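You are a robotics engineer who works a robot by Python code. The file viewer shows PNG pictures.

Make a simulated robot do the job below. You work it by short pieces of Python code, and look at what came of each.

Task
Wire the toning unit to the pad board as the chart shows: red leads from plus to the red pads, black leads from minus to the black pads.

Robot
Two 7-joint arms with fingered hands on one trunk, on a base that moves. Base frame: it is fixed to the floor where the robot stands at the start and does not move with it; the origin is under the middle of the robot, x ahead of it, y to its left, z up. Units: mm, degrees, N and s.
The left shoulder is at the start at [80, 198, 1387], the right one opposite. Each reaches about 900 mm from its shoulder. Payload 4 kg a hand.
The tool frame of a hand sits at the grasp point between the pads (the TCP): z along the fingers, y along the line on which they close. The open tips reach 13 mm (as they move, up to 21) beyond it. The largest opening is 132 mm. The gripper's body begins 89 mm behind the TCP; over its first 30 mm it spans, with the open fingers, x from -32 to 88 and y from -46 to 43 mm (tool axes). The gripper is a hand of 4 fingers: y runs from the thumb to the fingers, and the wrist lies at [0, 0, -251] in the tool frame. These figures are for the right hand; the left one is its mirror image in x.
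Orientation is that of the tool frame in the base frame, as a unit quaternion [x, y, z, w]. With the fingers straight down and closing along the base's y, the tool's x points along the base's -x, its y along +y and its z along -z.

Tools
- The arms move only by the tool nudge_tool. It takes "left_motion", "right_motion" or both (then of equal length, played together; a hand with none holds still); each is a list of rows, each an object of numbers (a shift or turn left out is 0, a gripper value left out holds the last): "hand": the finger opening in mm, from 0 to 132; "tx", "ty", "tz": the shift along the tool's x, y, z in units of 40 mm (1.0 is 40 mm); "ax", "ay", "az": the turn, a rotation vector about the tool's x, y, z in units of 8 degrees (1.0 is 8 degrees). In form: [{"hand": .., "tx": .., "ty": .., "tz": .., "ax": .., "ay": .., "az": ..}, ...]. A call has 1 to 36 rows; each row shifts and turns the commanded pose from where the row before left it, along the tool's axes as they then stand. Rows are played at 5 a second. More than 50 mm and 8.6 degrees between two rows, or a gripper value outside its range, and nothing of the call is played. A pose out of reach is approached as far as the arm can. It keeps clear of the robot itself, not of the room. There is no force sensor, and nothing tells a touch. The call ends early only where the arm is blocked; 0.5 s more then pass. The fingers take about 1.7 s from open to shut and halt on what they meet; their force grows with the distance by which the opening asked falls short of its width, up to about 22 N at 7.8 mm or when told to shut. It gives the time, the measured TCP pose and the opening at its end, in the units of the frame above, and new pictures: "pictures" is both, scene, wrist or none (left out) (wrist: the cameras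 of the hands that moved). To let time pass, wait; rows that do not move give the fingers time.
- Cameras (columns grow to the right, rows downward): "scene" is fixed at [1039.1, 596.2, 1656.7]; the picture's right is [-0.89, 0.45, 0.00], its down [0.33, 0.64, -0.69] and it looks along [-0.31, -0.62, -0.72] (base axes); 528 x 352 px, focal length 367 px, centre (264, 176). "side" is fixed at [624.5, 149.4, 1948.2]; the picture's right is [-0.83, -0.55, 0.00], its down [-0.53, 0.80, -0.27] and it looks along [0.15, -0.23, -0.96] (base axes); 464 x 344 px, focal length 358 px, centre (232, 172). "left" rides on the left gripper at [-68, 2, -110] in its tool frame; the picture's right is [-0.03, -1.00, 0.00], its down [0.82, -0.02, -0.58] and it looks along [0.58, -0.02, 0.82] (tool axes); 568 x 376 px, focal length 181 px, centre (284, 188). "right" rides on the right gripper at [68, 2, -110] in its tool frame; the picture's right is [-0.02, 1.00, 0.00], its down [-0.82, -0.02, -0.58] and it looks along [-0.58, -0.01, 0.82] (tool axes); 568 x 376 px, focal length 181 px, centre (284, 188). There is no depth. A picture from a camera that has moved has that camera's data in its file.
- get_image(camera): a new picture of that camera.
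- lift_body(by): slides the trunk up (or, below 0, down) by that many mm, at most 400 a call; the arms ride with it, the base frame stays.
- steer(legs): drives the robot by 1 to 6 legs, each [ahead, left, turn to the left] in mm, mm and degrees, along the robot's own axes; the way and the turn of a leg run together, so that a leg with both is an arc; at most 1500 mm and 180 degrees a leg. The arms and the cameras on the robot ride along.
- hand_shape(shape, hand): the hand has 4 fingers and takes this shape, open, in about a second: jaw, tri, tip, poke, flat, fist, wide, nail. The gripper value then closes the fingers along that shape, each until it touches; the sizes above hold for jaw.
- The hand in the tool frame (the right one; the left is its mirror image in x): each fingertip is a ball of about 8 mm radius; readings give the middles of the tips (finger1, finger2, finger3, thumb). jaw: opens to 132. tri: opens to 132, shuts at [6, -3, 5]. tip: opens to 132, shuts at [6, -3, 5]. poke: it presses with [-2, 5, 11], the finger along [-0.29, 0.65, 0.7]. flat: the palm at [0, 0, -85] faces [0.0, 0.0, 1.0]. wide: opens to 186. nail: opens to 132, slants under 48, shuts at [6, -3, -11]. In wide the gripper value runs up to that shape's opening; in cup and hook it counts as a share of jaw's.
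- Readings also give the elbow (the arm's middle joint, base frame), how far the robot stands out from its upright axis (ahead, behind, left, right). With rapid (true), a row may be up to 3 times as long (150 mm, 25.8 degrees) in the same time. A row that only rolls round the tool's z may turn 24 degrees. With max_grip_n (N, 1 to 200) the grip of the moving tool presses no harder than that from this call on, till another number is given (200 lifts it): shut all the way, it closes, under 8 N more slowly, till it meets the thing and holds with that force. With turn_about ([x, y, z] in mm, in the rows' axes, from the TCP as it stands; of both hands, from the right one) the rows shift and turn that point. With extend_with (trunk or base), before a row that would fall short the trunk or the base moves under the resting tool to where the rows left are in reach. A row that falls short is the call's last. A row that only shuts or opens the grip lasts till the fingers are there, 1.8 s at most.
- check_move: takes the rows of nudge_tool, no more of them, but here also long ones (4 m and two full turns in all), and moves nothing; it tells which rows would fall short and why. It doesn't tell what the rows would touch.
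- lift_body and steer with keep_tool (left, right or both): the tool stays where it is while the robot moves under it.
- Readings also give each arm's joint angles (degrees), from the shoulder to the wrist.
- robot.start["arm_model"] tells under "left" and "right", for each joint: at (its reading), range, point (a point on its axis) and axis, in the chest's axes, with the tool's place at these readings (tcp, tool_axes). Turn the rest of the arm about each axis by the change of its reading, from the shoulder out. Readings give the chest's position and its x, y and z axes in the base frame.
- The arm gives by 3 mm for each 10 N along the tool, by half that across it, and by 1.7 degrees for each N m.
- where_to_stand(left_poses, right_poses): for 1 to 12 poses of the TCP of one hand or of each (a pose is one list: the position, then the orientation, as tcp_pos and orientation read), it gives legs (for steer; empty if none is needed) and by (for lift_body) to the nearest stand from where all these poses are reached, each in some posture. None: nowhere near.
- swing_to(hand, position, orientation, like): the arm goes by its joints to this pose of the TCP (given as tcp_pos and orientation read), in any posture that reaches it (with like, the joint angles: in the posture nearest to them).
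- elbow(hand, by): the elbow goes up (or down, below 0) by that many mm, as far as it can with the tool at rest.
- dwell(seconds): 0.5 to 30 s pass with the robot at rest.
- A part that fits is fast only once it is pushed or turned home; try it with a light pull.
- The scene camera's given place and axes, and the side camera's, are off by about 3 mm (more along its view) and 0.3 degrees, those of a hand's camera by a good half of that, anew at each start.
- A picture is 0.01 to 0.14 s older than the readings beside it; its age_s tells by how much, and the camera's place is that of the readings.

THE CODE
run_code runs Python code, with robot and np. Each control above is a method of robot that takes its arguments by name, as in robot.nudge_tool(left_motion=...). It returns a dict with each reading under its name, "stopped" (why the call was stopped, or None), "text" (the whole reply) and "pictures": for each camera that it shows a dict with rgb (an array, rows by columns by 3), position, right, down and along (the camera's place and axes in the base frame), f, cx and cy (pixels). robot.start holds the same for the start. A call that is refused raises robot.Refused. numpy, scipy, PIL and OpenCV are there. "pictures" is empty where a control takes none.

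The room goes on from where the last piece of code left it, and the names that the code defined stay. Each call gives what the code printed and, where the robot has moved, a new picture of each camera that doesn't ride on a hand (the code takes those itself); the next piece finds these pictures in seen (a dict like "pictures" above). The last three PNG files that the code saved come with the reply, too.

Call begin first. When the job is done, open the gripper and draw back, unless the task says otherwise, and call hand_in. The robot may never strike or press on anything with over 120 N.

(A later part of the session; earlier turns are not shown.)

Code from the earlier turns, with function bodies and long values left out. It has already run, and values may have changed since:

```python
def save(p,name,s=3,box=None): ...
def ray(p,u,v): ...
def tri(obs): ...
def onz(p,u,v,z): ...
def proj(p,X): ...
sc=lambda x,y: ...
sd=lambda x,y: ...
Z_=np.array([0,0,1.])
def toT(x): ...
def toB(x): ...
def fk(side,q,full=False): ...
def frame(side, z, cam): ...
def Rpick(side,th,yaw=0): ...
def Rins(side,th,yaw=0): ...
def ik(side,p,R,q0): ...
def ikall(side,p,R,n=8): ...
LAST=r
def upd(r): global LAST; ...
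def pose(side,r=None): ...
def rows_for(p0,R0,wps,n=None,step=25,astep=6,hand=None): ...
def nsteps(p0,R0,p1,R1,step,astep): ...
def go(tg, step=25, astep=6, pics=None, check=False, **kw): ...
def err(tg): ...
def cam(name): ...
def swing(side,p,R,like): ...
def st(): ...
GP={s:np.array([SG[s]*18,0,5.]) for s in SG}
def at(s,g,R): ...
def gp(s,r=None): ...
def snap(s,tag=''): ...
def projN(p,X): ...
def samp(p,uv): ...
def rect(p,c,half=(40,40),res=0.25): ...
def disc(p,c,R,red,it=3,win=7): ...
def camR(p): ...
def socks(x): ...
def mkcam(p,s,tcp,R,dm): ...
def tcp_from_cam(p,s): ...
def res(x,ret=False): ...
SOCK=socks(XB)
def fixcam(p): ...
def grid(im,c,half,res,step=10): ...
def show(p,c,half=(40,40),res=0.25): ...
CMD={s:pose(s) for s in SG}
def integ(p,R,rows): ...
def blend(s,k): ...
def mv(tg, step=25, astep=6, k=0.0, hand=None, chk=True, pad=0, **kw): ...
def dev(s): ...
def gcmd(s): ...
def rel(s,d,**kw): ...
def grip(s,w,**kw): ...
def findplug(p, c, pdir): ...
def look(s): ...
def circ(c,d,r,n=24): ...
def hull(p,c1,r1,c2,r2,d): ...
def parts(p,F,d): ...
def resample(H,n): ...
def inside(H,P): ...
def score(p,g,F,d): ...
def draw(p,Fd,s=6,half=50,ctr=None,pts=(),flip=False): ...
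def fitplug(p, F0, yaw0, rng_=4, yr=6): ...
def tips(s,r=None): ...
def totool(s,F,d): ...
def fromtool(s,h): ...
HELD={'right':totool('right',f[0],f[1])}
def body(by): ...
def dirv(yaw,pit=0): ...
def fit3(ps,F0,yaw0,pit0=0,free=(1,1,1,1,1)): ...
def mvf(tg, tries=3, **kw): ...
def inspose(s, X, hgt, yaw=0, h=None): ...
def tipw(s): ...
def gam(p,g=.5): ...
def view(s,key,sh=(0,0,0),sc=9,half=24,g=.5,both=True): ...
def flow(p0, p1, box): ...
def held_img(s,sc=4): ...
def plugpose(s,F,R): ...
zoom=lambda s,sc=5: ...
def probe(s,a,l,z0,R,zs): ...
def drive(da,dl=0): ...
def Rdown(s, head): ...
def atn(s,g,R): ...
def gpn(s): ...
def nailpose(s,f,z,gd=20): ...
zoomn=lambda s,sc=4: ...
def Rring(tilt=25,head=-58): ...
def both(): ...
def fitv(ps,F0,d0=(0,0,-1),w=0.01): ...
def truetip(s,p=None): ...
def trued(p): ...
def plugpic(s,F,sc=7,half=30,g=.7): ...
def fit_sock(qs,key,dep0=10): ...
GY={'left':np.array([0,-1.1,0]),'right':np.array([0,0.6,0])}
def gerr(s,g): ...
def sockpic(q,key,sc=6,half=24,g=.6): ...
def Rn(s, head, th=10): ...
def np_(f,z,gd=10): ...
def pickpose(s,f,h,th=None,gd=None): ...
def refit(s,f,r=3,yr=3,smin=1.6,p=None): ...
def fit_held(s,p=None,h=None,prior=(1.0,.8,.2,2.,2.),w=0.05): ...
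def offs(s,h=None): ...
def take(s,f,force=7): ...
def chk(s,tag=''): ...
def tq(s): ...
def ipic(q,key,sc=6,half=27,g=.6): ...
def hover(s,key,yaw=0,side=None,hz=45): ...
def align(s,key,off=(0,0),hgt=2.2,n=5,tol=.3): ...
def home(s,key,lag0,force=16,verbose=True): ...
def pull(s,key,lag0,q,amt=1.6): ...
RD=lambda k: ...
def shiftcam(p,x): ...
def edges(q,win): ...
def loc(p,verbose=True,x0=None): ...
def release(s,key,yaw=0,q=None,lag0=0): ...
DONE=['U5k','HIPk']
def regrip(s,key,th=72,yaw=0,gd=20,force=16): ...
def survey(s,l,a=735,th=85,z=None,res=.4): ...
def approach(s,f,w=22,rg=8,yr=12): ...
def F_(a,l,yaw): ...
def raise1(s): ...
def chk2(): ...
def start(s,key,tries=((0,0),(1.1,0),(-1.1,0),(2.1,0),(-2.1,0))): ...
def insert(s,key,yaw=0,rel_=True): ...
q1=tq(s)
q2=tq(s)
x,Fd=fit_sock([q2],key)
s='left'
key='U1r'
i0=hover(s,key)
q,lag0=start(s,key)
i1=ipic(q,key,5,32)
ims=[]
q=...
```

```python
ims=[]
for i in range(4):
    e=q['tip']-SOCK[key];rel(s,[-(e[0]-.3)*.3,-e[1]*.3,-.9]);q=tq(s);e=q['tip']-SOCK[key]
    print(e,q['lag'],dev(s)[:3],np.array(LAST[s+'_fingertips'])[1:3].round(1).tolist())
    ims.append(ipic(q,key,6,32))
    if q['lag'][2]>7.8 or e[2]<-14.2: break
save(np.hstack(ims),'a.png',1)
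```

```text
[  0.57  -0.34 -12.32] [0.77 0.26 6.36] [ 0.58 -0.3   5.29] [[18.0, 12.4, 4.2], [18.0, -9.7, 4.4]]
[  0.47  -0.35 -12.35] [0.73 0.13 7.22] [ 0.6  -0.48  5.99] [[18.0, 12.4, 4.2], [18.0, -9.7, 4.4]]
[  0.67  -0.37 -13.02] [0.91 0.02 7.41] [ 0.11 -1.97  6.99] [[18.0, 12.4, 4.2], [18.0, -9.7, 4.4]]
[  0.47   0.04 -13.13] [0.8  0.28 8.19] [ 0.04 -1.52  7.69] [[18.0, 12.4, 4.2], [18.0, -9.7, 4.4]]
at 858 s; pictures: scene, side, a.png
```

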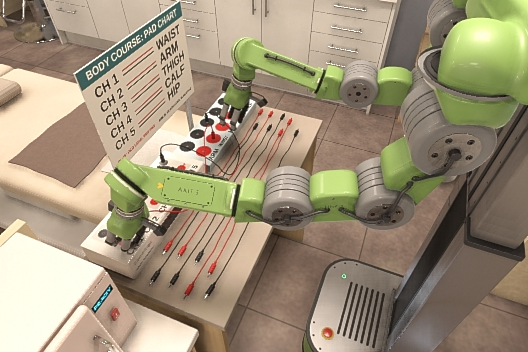

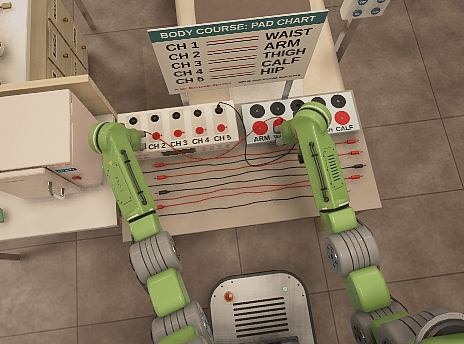

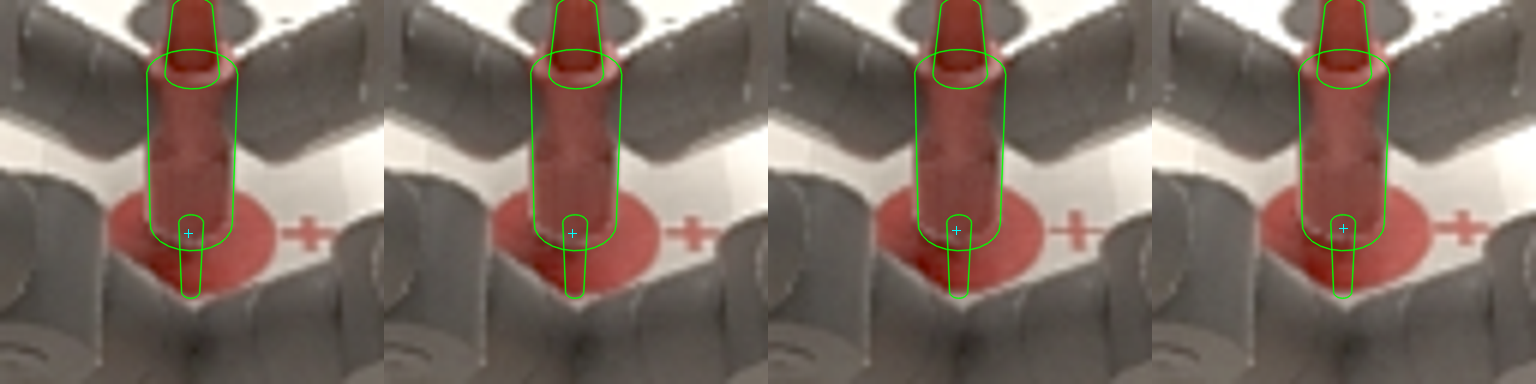

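```python
h,x,sc_=fit_held(s,q);print(offs(s,h),x,sc_)
ims=[ipic(q,key,6,32)]
for i in range(10):
    rel(s,[0,0,2.2 if q['lag'][2]>3 else 1.2 if q['lag'][2]>0.5 else .7]);q=tq(s);e=q['tip']-SOCK[key]
    print(e,q['lag'],dev(s)[:3],np.array(LAST[s+'_fingertips'])[1:3].round(1).tolist())
    if q['lag'][2]<-1.5 or e[2]>-8: break
ims.append(ipic(q,key,6,32));save(np.hstack(ims),'a.png',1.5)
h,x,sc_=fit_held(s,q);print(offs(s,h),x,sc_)
```

```text
off-axis 2.7 gd 23.1 pitch 20.1 yaw 0.5 [-0.02 -0.25 -0.01  0.08 -1.82] 1.648844464842125
[  0.44  -0.16 -12.99] [0.81 0.12 6.15] [-0.02 -1.74  5.69] [[18.0, 12.4, 4.2], [18.0, -9.7, 4.4]]
[  0.58  -0.   -12.78] [1.12 0.31 4.26] [ 0.47 -1.63  3.79] [[18.0, 12.4, 4.2], [18.0, -9.7, 4.4]]
[ -0.04  -0.12 -12.51] [0.59 0.17 2.38] [1.45 0.56 1.99] [[18.0, 12.4, 4.2], [18.0, -9.7, 4.4]]
[ -0.39  -0.2  -12.41] [0.3  0.11 1.32] [1.03 0.53 0.79] [[18.0, 12.4, 4.2], [18.0, -9.7, 4.4]]
[ -0.46  -0.18 -12.29] [0.24 0.12 0.25] [ 1.1   0.61 -0.21] [[18.0, 12.4, 4.2], [18.0, -9.7, 4.4]]
[ -0.23   0.02 -12.12] [ 0.55  0.37 -0.23] [ 1.37  0.77 -0.71] [[18.0, 12.4, 4.2], [17.6, -9.5, 5.5]]
[ -0.1    0.04 -11.85] [ 0.76  0.42 -0.62] [ 0.63  0.22 -1.81] [[18.0, 12.4, 4.2], [17.6, -9.5, 5.5]]
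[ -0.2    0.09 -11.64] [ 0.7   0.47 -1.09] [ 0.49  0.21 -2.31] [[18.0, 12.4, 4.2], [18.4, -11.1, 5.4]]
[ -0.56   0.06 -11.35] [ 0.38  0.43 -1.48] [ 0.2   0.19 -2.71] [[18.0, 12.4, 4.2], [18.4, -11.1, 5.4]]
[ -0.57   0.17 -11.3 ] [ 0.38  0.55 -2.12] [ 0.84  1.23 -2.31] [[18.0, 12.4, 4.2], [18.2, -10.3, 5.2]]
off-axis 3.0 gd 23.5 pitch 13.5 yaw 1.1 [ 0.52 -0.03  0.06 -0.54  4.75] 2.0531592297641827
at 862 s; pictures: scene, side, a.png
```

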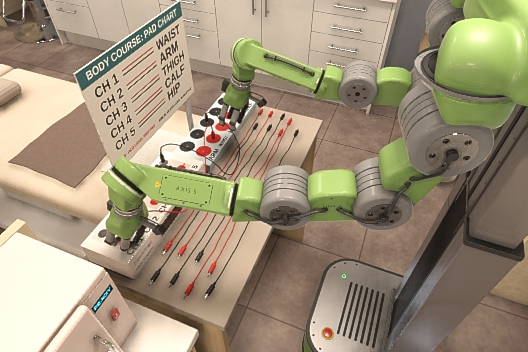

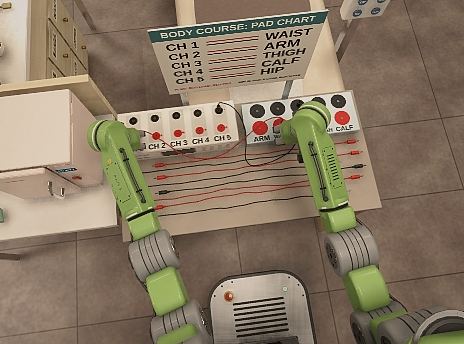

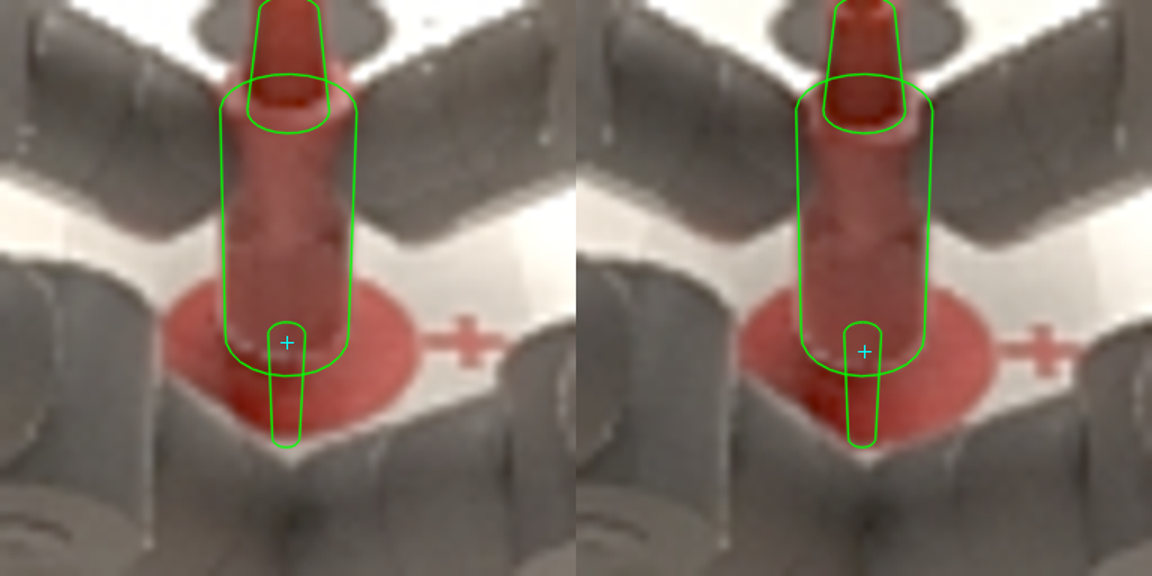

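```python
rel(s,[0,0,-2.1-4.0],step=3);q=tq(s);e=q['tip']-SOCK[key];print(e,q['lag'])
ims=[ipic(q,key,6,32)]
for d in [(-.8,0),(-.8,0),(1.6,0),(.8,0),(.8,0),(-1.6,0),(0,.8),(0,.7),(0,-1.5),(0,-.8),(0,-.7),(0,1.5)]:
    rel(s,[d[0],d[1],0]);q=tq(s);e=q['tip']-SOCK[key];print(d,e,q['lag'],np.array(LAST[s+'_fingertips'])[1:3].round(1).tolist())
    if e[2]<-14.3: break
ims.append(ipic(q,key,6,32));save(np.hstack(ims),'a.png',1.5)
```

```text
[  0.42   0.16 -11.66] [1.1  0.49 3.46]
(-0.8, 0) [  0.28   0.41 -11.8 ] [1.7  0.73 3.29] [[18.0, 12.4, 4.2], [18.2, -10.3, 5.2]]
(-0.8, 0) [ -0.45   0.07 -11.85] [1.73 0.39 3.21] [[18.0, 12.4, 4.2], [18.2, -10.3, 5.2]]
(1.6, 0) [  0.27   0.28 -11.8 ] [0.85 0.59 3.27] [[18.0, 12.4, 4.2], [18.2, -10.3, 5.2]]
(0.8, 0) [  0.79   0.41 -11.78] [0.57 0.72 3.29] [[18.0, 12.4, 4.2], [18.2, -10.3, 5.2]]
(0.8, 0) [  1.41   0.44 -11.95] [0.43 0.79 3.14] [[18.0, 12.4, 4.2], [18.2, -10.3, 5.2]]
(-1.6, 0) [  0.51   0.13 -11.79] [1.11 0.45 3.29] [[18.0, 12.4, 4.2], [18.2, -10.3, 5.2]]
(0, 0.8) [  0.06   0.41 -11.74] [ 0.71 -0.06  3.36] [[18.0, 12.4, 4.2], [18.2, -10.3, 5.2]]
(0, 0.7) [  0.12   0.8  -11.7 ] [ 0.75 -0.36  3.39] [[18.0, 12.4, 4.2], [18.2, -10.3, 5.2]]
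(0, -1.5) [  0.23   0.14 -11.84] [0.83 0.46 3.24] [[18.0, 12.4, 4.2], [18.2, -10.3, 5.2]]
(0, -0.8) [  0.29   0.16 -11.9 ] [0.89 1.28 3.18] [[18.0, 12.4, 4.2], [18.2, -10.3, 5.2]]
(0, -0.7) [  0.3   -0.26 -11.93] [0.9  1.52 3.15] [[18.0, 12.4, 4.2], [18.2, -10.3, 5.2]]
(0, 1.5) [  0.29  -0.22 -11.93] [0.89 0.05 3.15] [[18.0, 12.4, 4.2], [18.2, -10.3, 5.2]]
at 867 s; pictures: scene, side, a.png
```

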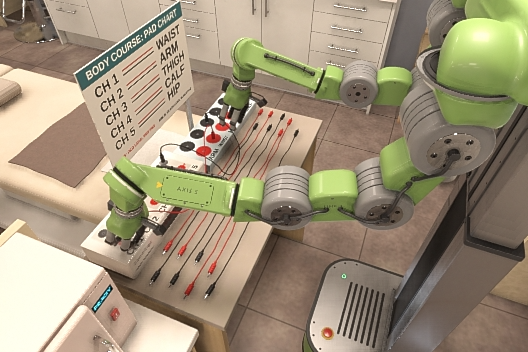

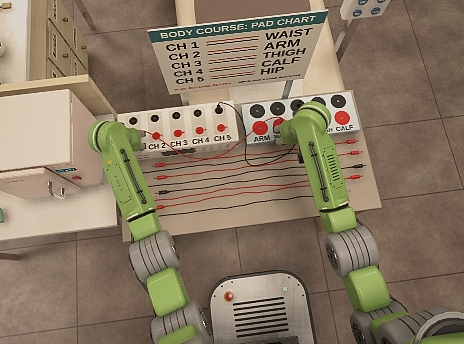

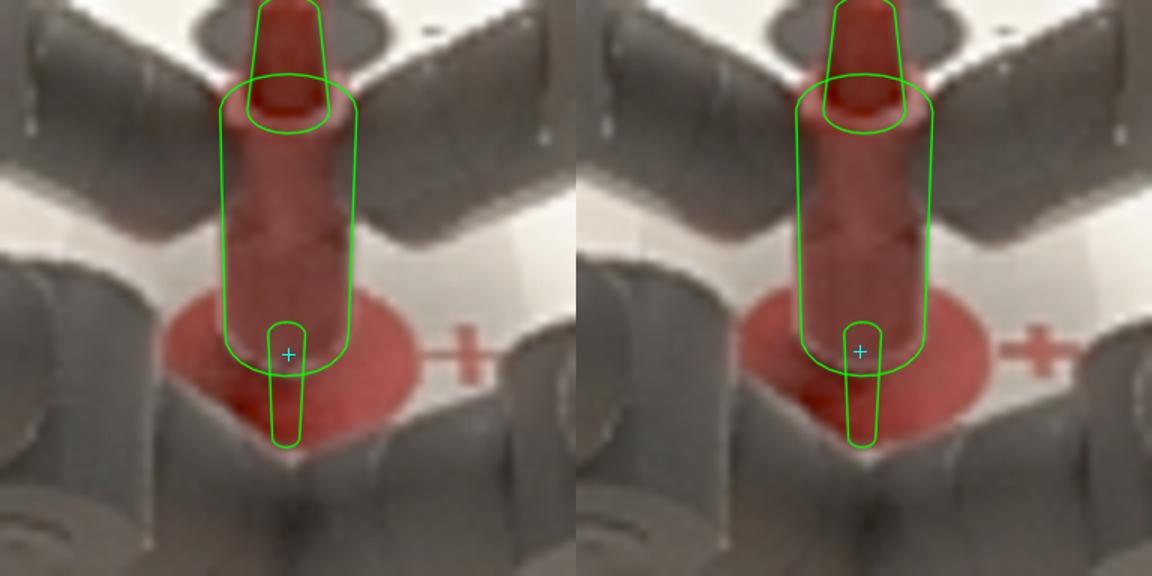

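```python
rel(s,[0.3,0,q['lag'][2]-.1]);grip(s,25)
rel(s,-dirv(0)*14+Z_*22,step=6)
q1=tq(s);x,Fd=fit_sock([q1],key);print(x,q1['lag'])
ims=[draw(gam(q1,.6),[Fd],8,30,ctr=projN(q1,SOCK[key]+Z_*14),flip=True)]
rel(s,-dirv(0)*30+Z_*5,step=12)
q2=tq(s);x,Fd=fit_sock([q2],key);print(x,q2['lag'])
ims.append(draw(gam(q2,.6),[Fd],8,30,ctr=projN(q2,SOCK[key]+Z_*14),flip=True))
print(fit_sock([q1,q2],key)[0])
save(np.hstack(ims),'a.png',1.5);save(gam(q2,.7)['rgb'][::-1,::-1],'b.png',2)
DONE.append(key);print(gcmd(s))
```

```text
[ 8.43  0.24 -4.76] [ 0.15 -0.04 -0.1 ]
[ 9.19 -0.17 -0.09] [-1.14  0.24  0.71]
[ 8.71 -0.03 -3.8 ]
[703.85 829.22 926.86]
at 871 s; pictures: scene, side, a.png, b.png
```

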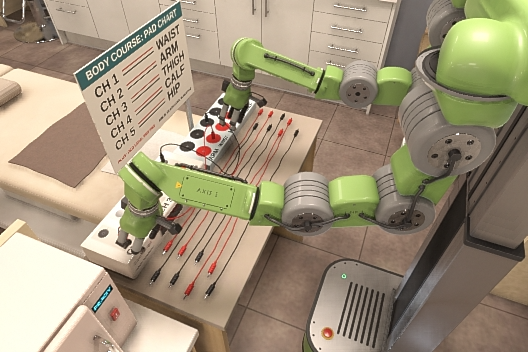

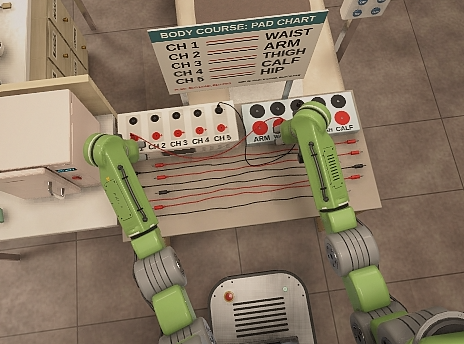

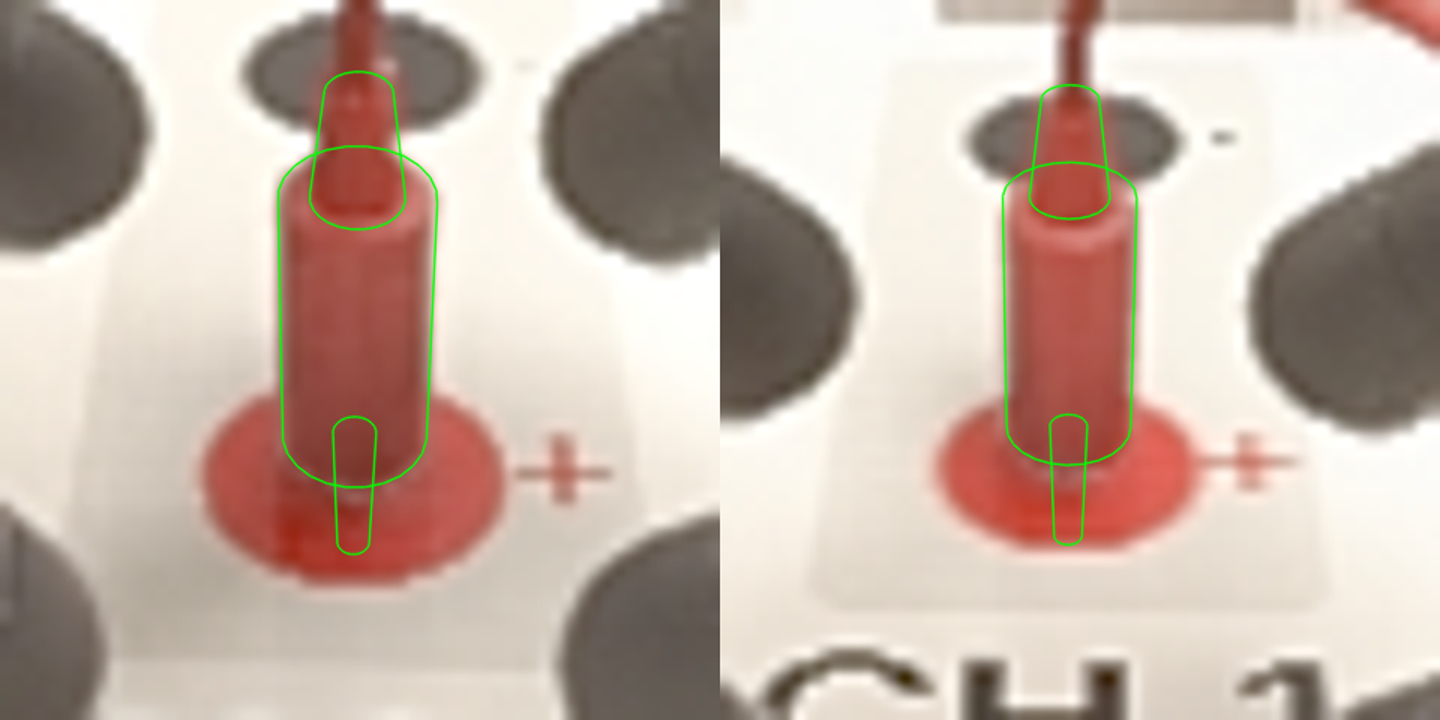

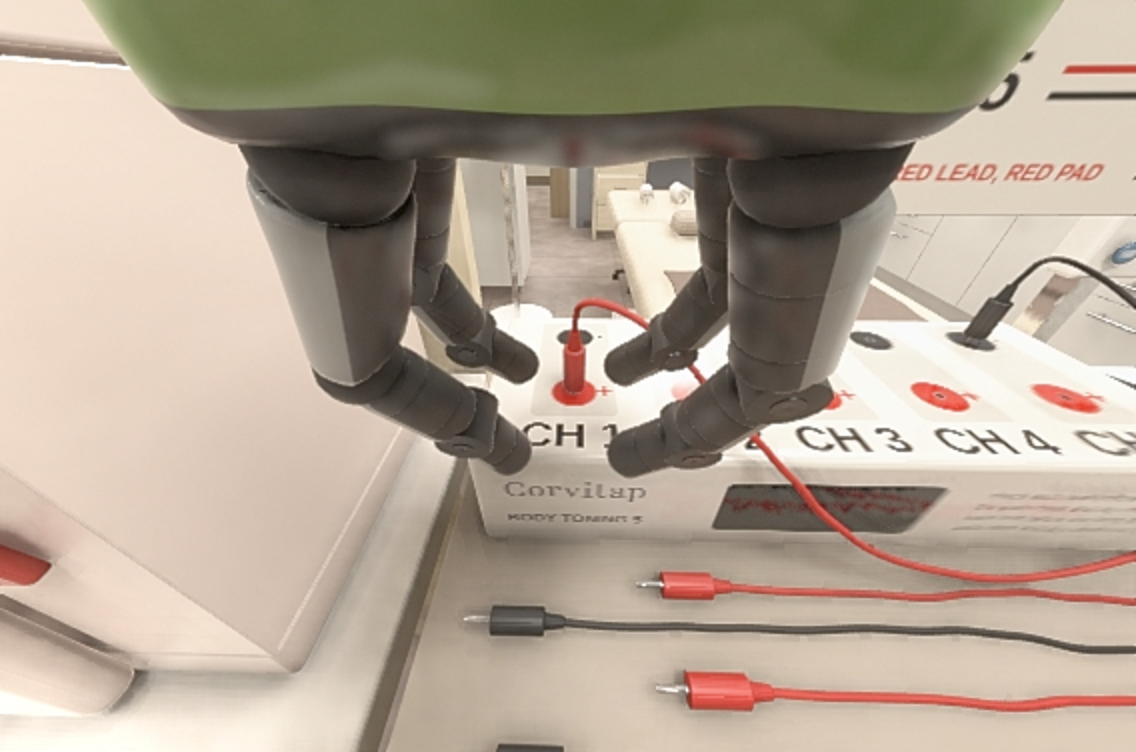

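```python
rel('left',[-25,0,40],step=14)
s='right';key='HIPk';ims=[];qs=[]
X=SOCK[key]
for th,g in [(72,X+[-50,0,78]),(60,X+[-35,-5,70])]:
    R=Rins(s,th);mvf({s:at(s,g,R)},step=14,k=.3)
    q=tq(s);qs.append(q);x,Fd=fit_sock([q],key);print(x,q['lag'])
    ims.append(draw(gam(q,.5),[Fd],8,30,ctr=projN(q,SOCK[key]+Z_*14),flip=True))
print(fit_sock(qs,key)[0])
save(np.hstack(ims),'a.png',1.5);save(gam(q,.7)['rgb'][::-1,::-1],'b.png',2)
```

```text
[ 8.22 -0.79 -3.22] [-0.72 -0.72  0.02]
[ 8.42  0.09 -3.09] [-0.32  0.04 -0.76]
[ 8.5  -0.49 -2.74]
at 876 s; pictures: scene, side, a.png, b.png
```

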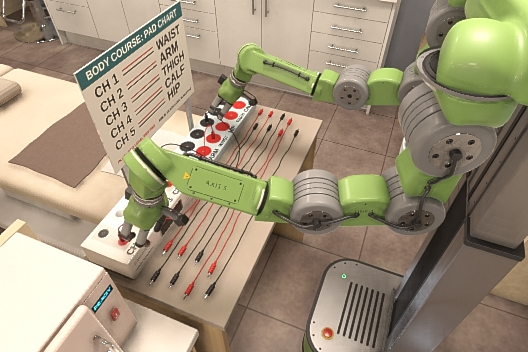

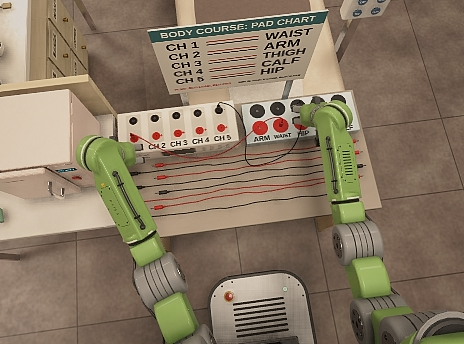

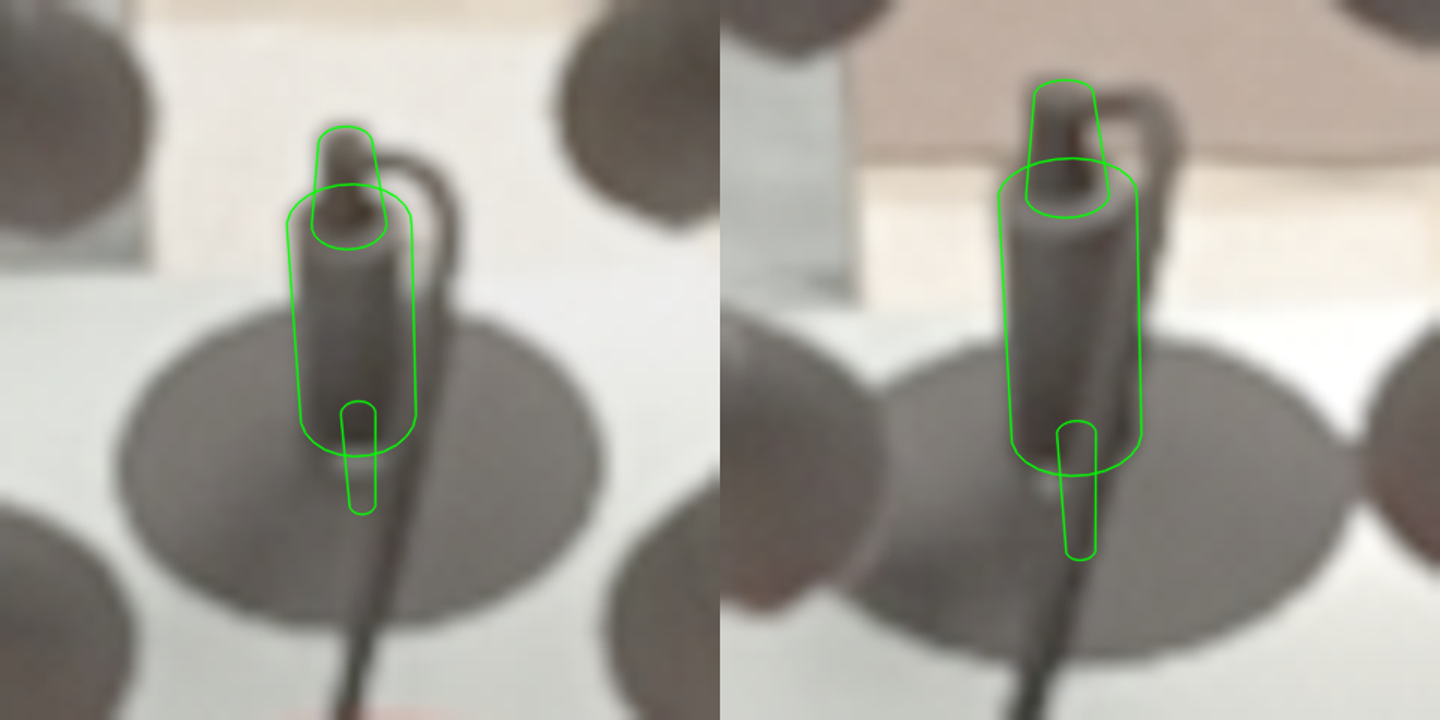

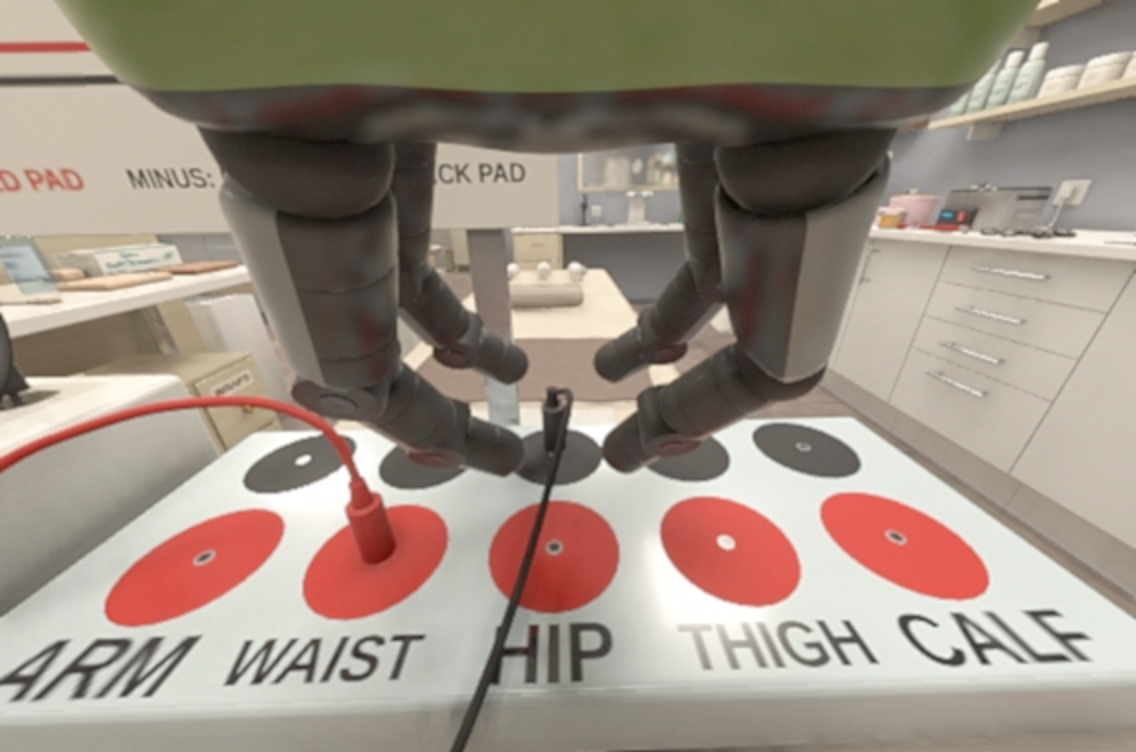

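```python
R=Rins(s,76);g=SOCK[key]+Z_*(5.5+20)
mvf({s:at(s,g-R@GY[s]-dirv(0)*14+Z_*24,R)},step=8)
mv({s:at(s,g-R@GY[s],R)},step=5)
for i in range(4):
    q=tq(s);e=q['tcp']+q['R']@(GP[s]+GY[s])-g
    if np.abs(e).max()<.4: break
    rel(s,-e*.8)
lag0=q['lag'].copy();print('err',e,'lag0',lag0,dev(s)[:3])
HELD[s]=(q['R'].T@(SOCK[key]+Z_*5.5-q['tcp']),q['R'].T@-Z_)
ims=[ipic(q,key,6,32,.5)]
grip(s,0,max_grip_n=20);q=tq(s);ims.append(ipic(q,key,6,32,.5));print(q['tip']-SOCK[key],q['lag'],np.array(LAST[s+'_fingertips']).round(1).tolist())
save(np.hstack(ims),'a.png',1.5)
```

```text
err [-0.24  0.45 -0.04] lag0 [-0.02  0.67  0.73] [-0.5  -0.61  0.74]
[  0.19  -0.73 -10.19] [ 0.02  0.31 -0.96] [[17.5, 4.1, 4.3], [-17.8, 12.5, 4.1], [-18.0, -12.3, 4.1], [17.7, -4.5, 4.8]]
at 884 s; pictures: scene, side, a.png
```

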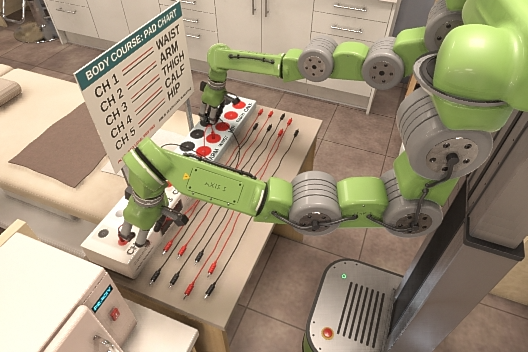

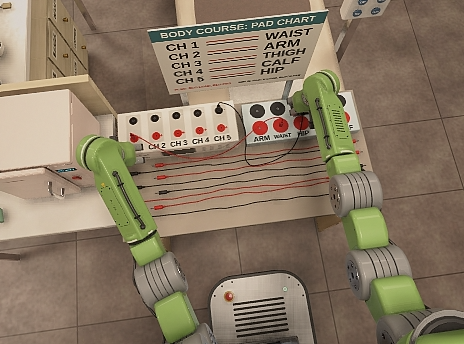

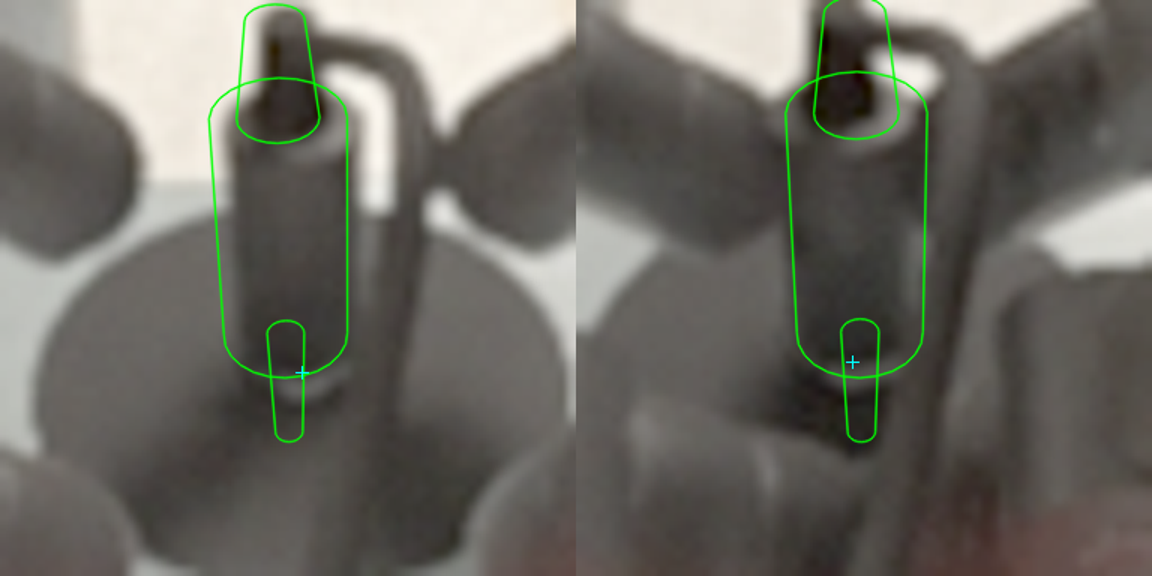

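```python
z0=CMD[s][0][2];ims=[]
for i in range(9):
    rel(s,[0,0,-1.2]);q=tq(s);e=q['tip']-SOCK[key]
    print(round(CMD[s][0][2]-z0,1),e,q['lag'],dev(s),np.array(LAST[s+'_fingertips'])[1:3].round(1).tolist())
    if i%2==0: ims.append(ipic(q,key,5,32,.5))
    if dev(s)[2]-.7>8 or e[2]<-15: break
ims.append(ipic(q,key,5,32,.5));save(np.hstack(ims),'a.png',1)
```

```text
-1.2 [  0.38  -0.93 -10.23] [0.19 0.1  0.19] [ 0.47  0.67  0.84 -0.16  0.18  0.19] [[-17.8, 12.5, 4.1], [-18.0, -12.3, 4.1]]
-2.4 [  0.34  -0.67 -10.4 ] [0.13 0.37 1.2 ] [ 0.46  0.81  1.74 -0.12  0.07  0.19] [[-17.8, 12.5, 4.1], [-18.0, -12.3, 4.1]]
-3.6 [  0.94  -0.82 -10.76] [0.63 0.21 2.  ] [ 0.57  0.32  3.14 -0.12 -0.18  0.19] [[-17.8, 12.5, 4.1], [-17.9, -9.5, 3.7]]
-4.8 [  0.8   -0.65 -11.02] [0.4  0.39 2.88] [ 0.34  0.51  4.04 -0.17 -0.35  0.14] [[-17.8, 12.5, 4.1], [-17.9, -9.5, 3.7]]
-6.0 [  1.77  -0.27 -11.4 ] [1.29 0.79 3.65] [ 1.94 -0.08  3.84 -0.27 -0.39  0.02] [[-17.8, 12.5, 4.1], [-17.9, -9.5, 3.7]]
-7.2 [  2.03  -0.29 -11.73] [1.46 0.78 4.48] [ 2.08 -0.07  4.64 -0.22 -0.49  0.03] [[-17.8, 12.5, 4.1], [-17.9, -9.5, 3.7]]
-8.4 [  2.12  -0.3  -11.83] [1.52 0.77 5.57] [ 3.1   1.56  6.24 -0.22 -0.49  0.03] [[-17.8, 12.5, 4.1], [-17.9, -9.5, 3.7]]
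-9.6 [  2.47  -0.38 -12.2 ] [1.85 0.7  6.38] [ 3.4   1.44  7.14 -0.17 -0.59  0.03] [[-17.8, 12.5, 4.1], [-17.9, -9.5, 3.7]]
-10.8 [  2.18  -0.52 -12.88] [1.5  0.55 6.86] [ 0.66 -0.03  6.54 -0.12 -0.7   0.04] [[-17.8, 12.5, 4.1], [-17.9, -9.5, 3.7]]
at 888 s; pictures: scene, side, a.png
```

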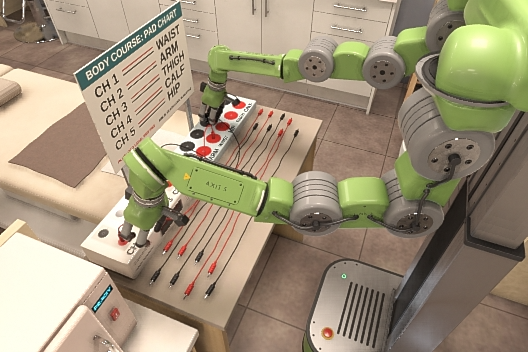

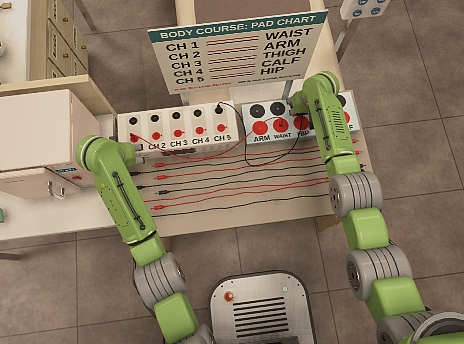

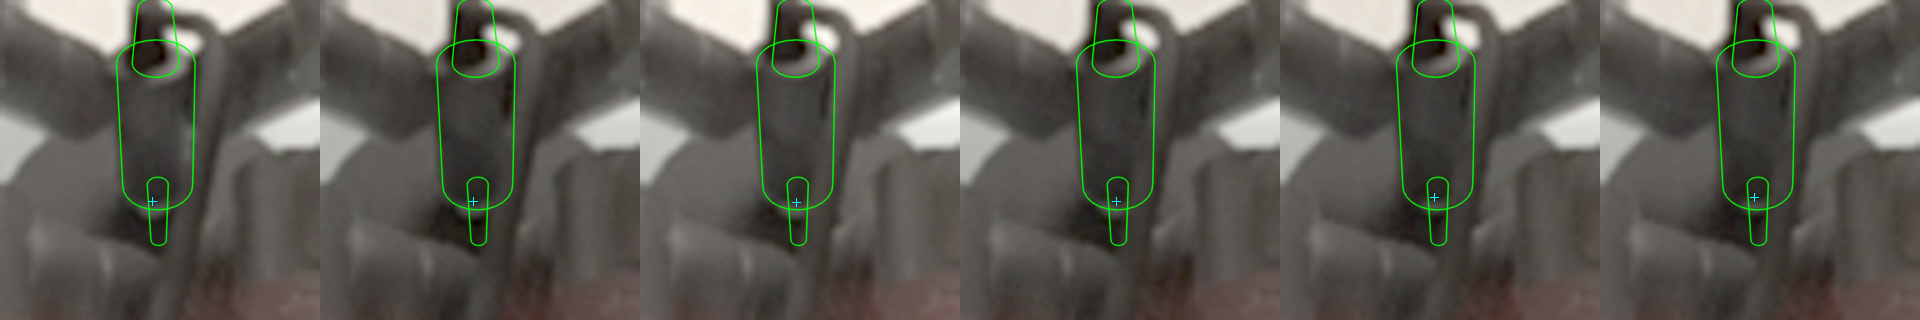

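```python
rel(s,[0,0,6.0],step=3);q=tq(s);e=q['tip']-SOCK[key];print(round(CMD[s][0][2]-z0,1),e,q['lag'],dev(s));e0=e[2]
ims=[ipic(q,key,5,32,.5)]
for i in range(12):
    rel(s,[0,0,.8]);q=tq(s);e=q['tip']-SOCK[key]
    print(round(CMD[s][0][2]-z0,1),e,q['lag'],dev(s),np.array(LAST[s+'_fingertips'])[1:3].round(1).tolist())
    if i%2==0: ims.append(ipic(q,key,5,32,.5))
    if e[2]>-7.5 or q['lag'][2]<-5.5: break
ims.append(ipic(q,key,5,32,.5));save(np.hstack(ims),'a.png',1)
```

```text
-4.8 [  1.95  -0.76 -12.32] [1.5  0.27 1.55] [ 2.96  0.63  1.74 -0.27 -0.13  0.17]
-4.0 [  1.32  -0.62 -12.18] [0.95 0.41 0.93] [ 1.19  1.5  -0.46 -0.27 -0.13  0.17] [[-17.8, 12.5, 4.1], [-17.9, -9.5, 3.7]]
-3.2 [  0.96  -0.92 -12.06] [0.7  0.1  0.31] [ 1.01  1.13 -1.06 -0.21  0.03  0.08] [[-17.8, 12.5, 4.1], [-17.9, -9.5, 3.7]]
-2.4 [  0.46  -0.68 -11.87] [ 0.23  0.36 -0.28] [ 0.56  1.38 -1.66 -0.25  0.13  0.07] [[-17.8, 12.5, 4.1], [-17.9, -9.5, 3.7]]
-1.6 [  0.48  -0.7  -11.88] [ 0.27  0.33 -1.08] [ 0.64  1.32 -2.46 -0.25  0.13  0.07] [[-17.8, 12.5, 4.1], [-17.9, -9.5, 3.7]]
-0.8 [  0.39  -0.97 -11.66] [ 0.23  0.04 -1.63] [ 0.53 -0.18 -0.06 -0.16  0.18  0.19] [[-17.8, 12.5, 4.1], [-17.9, -9.5, 3.7]]
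-0.0 [  0.61  -0.6  -11.38] [ 0.49  0.44 -2.12] [ 0.86  0.2  -0.56 -0.11  0.33  0.19] [[-17.8, 12.5, 4.1], [-17.9, -9.5, 3.7]]
0.8 [  0.26  -0.48 -11.17] [ 0.14  0.56 -2.72] [ 0.43  0.31 -1.16 -0.11  0.33  0.19] [[-17.8, 12.5, 4.1], [-17.9, -10.6, 4.3]]
1.6 [ 0.3  -0.32 -9.87] [ 0.17  0.72 -2.22] [ 0.84  0.48 -1.66 -0.2   0.28  0.08] [[-17.8, 12.5, 4.1], [-17.9, -10.6, 4.3]]
2.4 [ 0.4  -0.13 -8.24] [ 0.23  0.92 -1.42] [-0.35  1.25 -1.06 -0.3   0.24  0.07] [[-17.8, 12.5, 4.1], [-18.0, -10.3, 3.9]]
3.2 [ 0.44 -0.45 -7.23] [ 0.28  0.59 -1.2 ] [ 0.57  1.24  0.54 -0.21  0.28  0.18] [[-17.8, 12.5, 4.1], [-18.0, -10.3, 3.9]]
at 893 s; pictures: scene, side
```

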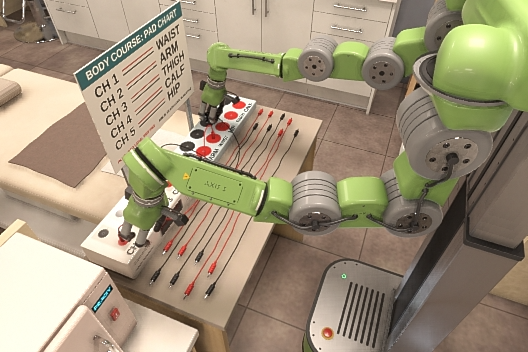

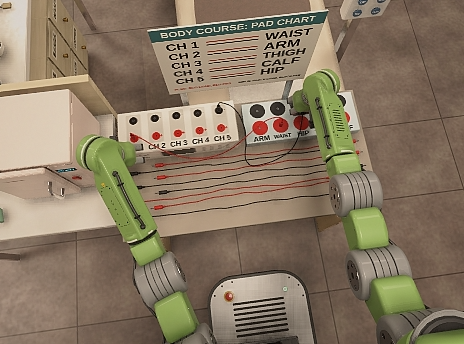

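```python
c0=CMD[s][0].copy()
def stp(d,tag=''):
    global q
    rel(s,d);q=tq(s);e=q['tip']-SOCK[key];print(tag,CMD[s][0]-c0,'e',e,'lag',q['lag'],'rot',dev(s)[3:],np.array(LAST[s+'_fingertips'])[1:3].round(1).tolist());return e
for d in [(-1,0),(-1,0),(2,0),(1,0),(1,0),(-2,0),(0,1),(0,1),(0,-2),(0,-1),(0,-1),(0,2)]:
    stp([d[0],d[1],0])
save(ipic(q,key,8,32,.5),'a.png',1.5)
```

```text
[-1.  0.  0.] e [-0.74 -0.24 -7.29] lag [ 0.05  0.82 -1.28] rot [-0.16  0.18  0.19] [[-17.8, 12.5, 4.1], [-18.0, -10.3, 3.9]]
 [-2.  0.  0.] e [-1.36 -0.79 -7.35] lag [ 0.41  0.25 -1.35] rot [-0.16  0.18  0.19] [[-17.8, 12.5, 4.1], [-18.0, -10.3, 3.9]]
 [0. 0. 0.] e [-0.45 -0.81 -7.24] lag [-0.64  0.21 -1.21] rot [-0.21  0.28  0.18] [[-17.8, 12.5, 4.1], [-18.0, -10.3, 3.9]]
 [1. 0. 0.] e [ 0.89 -0.8  -7.13] lag [-0.26  0.22 -1.09] rot [-0.21  0.28  0.18] [[-17.8, 12.5, 4.1], [-18.0, -10.3, 3.9]]
 [2. 0. 0.] e [ 1.66 -0.79 -7.11] lag [-0.49  0.22 -1.07] rot [-0.11  0.33  0.19] [[-17.8, 12.5, 4.1], [-18.0, -10.3, 3.9]]
 [0. 0. 0.] e [ 0.67 -0.7  -6.96] lag [ 0.51  0.34 -0.93] rot [-0.16  0.18  0.19] [[-17.8, 12.5, 4.1], [-18.0, -10.3, 3.9]]
 [0. 1. 0.] e [ 0.43 -0.37 -6.91] lag [ 0.26 -0.32 -0.88] rot [-0.16  0.18  0.19] [[-17.8, 12.5, 4.1], [-18.0, -10.3, 3.9]]
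 [0. 2. 0.] e [ 0.59  0.81 -6.9 ] lag [ 0.45 -0.11 -0.86] rot [-0.1   0.07  0.04] [[-17.8, 12.5, 4.1], [-18.0, -11.1, 3.9]]
 [0. 0. 0.] e [ 0.19 -0.51 -6.78] lag [ 0.02  0.54 -0.75] rot [-0.27  0.13  0.18] [[-17.8, 12.5, 4.1], [-18.7, -10.5, 4.5]]
 [ 0. -1.  0.] e [ 0.68 -1.43 -6.69] lag [ 0.52  0.57 -0.66] rot [-0.12  0.07  0.19] [[-17.8, 12.5, 4.1], [-18.7, -10.5, 4.5]]
 [ 0. -2.  0.] e [-0.16 -1.81 -6.66] lag [-0.32  1.18 -0.62] rot [-0.12  0.07  0.19] [[-17.8, 12.5, 4.1], [-18.7, -10.5, 4.5]]
 [0. 0. 0.] e [ 0.53 -1.11 -6.54] lag [ 0.37 -0.1  -0.51] rot [-0.12  0.07  0.19] [[-17.8, 12.5, 4.1], [-18.7, -10.5, 4.5]]
at 899 s; pictures: scene, side, a.png
```

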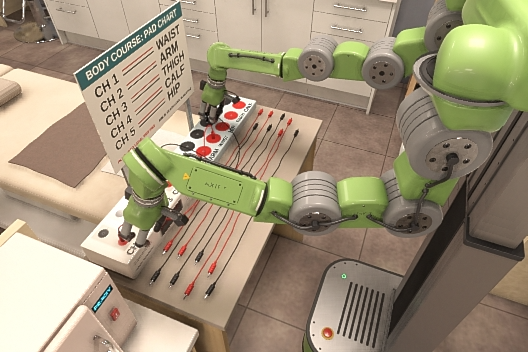

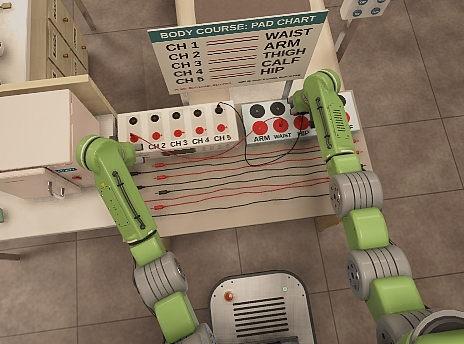

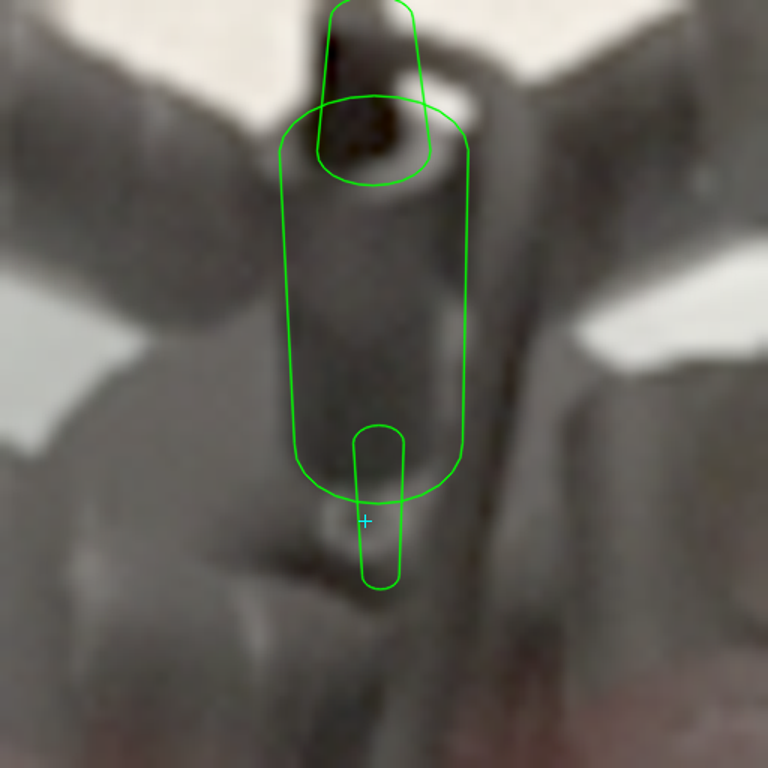

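```python
stp([-.2,.3,0])
for i in range(14):
    e=stp([0,0,-.8])
    if q['lag'][2]>4.2 or e[2]<-15: break
save(ipic(q,key,8,32,.5),'a.png',1.5)
```

```text
[-0.2  0.3  0. ] e [ 0.55 -0.83 -6.66] lag [ 0.56 -0.11 -0.64] rot [-0.27  0.13  0.18] [[-17.8, 12.5, 4.1], [-18.7, -10.5, 4.5]]
 [-0.2  0.3 -0.8] e [ 0.45 -0.79 -6.71] lag [ 0.45 -0.05  0.1 ] rot [-0.22  0.02  0.18] [[-17.8, 12.5, 4.1], [-18.7, -10.5, 4.5]]
 [-0.2  0.3 -1.6] e [ 0.55 -0.6  -7.82] lag [ 0.48  0.15 -0.25] rot [-0.17 -0.08  0.19] [[-17.8, 12.5, 4.1], [-18.7, -10.5, 4.5]]
 [-0.2  0.3 -2.4] e [ 0.23 -0.3  -8.96] lag [ 0.15  0.46 -0.59] rot [-0.17 -0.08  0.19] [[-17.8, 12.5, 4.1], [-18.7, -10.5, 4.5]]
 [-0.2  0.3 -3.2] e [ 0.29 -0.33 -8.96] lag [0.21 0.43 0.21] rot [-0.17 -0.08  0.19] [[-17.8, 12.5, 4.1], [-18.7, -10.5, 4.5]]
 [-0.2  0.3 -4. ] e [ 0.42 -0.15 -9.48] lag [0.3  0.61 0.47] rot [-0.17 -0.08  0.19] [[-17.8, 12.5, 4.1], [-18.7, -10.5, 4.5]]
 [-0.2  0.3 -4.8] e [  0.64  -0.13 -10.  ] lag [0.48 0.64 0.73] rot [-0.12 -0.18  0.19] [[-17.8, 12.5, 4.1], [-18.7, -10.5, 4.5]]
 [-0.2  0.3 -5.6] e [  1.26  -0.42 -10.15] lag [1.08 0.34 1.36] rot [-0.18 -0.08  0.29] [[-17.8, 12.5, 4.1], [-18.7, -10.5, 4.5]]
 [-0.2  0.3 -6.4] e [  1.26  -0.39 -10.16] lag [1.08 0.36 2.16] rot [-0.18 -0.08  0.29] [[-17.8, 12.5, 4.1], [-18.7, -10.5, 4.5]]
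 [-0.2  0.3 -7.2] e [  1.65  -0.48 -10.78] lag [1.4  0.26 2.29] rot [-0.3  -0.39  0.28] [[-17.8, 12.5, 4.1], [-18.7, -10.5, 4.5]]
 [-0.2  0.3 -8. ] e [  1.47  -0.42 -10.88] lag [1.2  0.33 2.98] rot [-0.3  -0.39  0.28] [[-17.8, 12.5, 4.1], [-18.7, -10.5, 4.5]]
 [-0.2  0.3 -8.8] e [  1.67  -0.33 -11.42] lag [1.35 0.44 3.21] rot [-0.25 -0.49  0.28] [[-17.8, 12.5, 4.1], [-18.7, -10.5, 4.5]]
 [-0.2  0.3 -9.6] e [  1.9   -0.35 -11.97] lag [1.56 0.42 3.46] rot [-0.17 -0.35  0.14] [[-17.8, 12.5, 4.1], [-18.7, -10.5, 4.5]]
 [ -0.2   0.3 -10.4] e [  1.85  -0.34 -11.96] lag [1.49 0.43 4.26] rot [-0.28 -0.39  0.13] [[-17.8, 12.5, 4.1], [-18.7, -10.5, 4.5]]
at 906 s; pictures: scene, side, a.png
```

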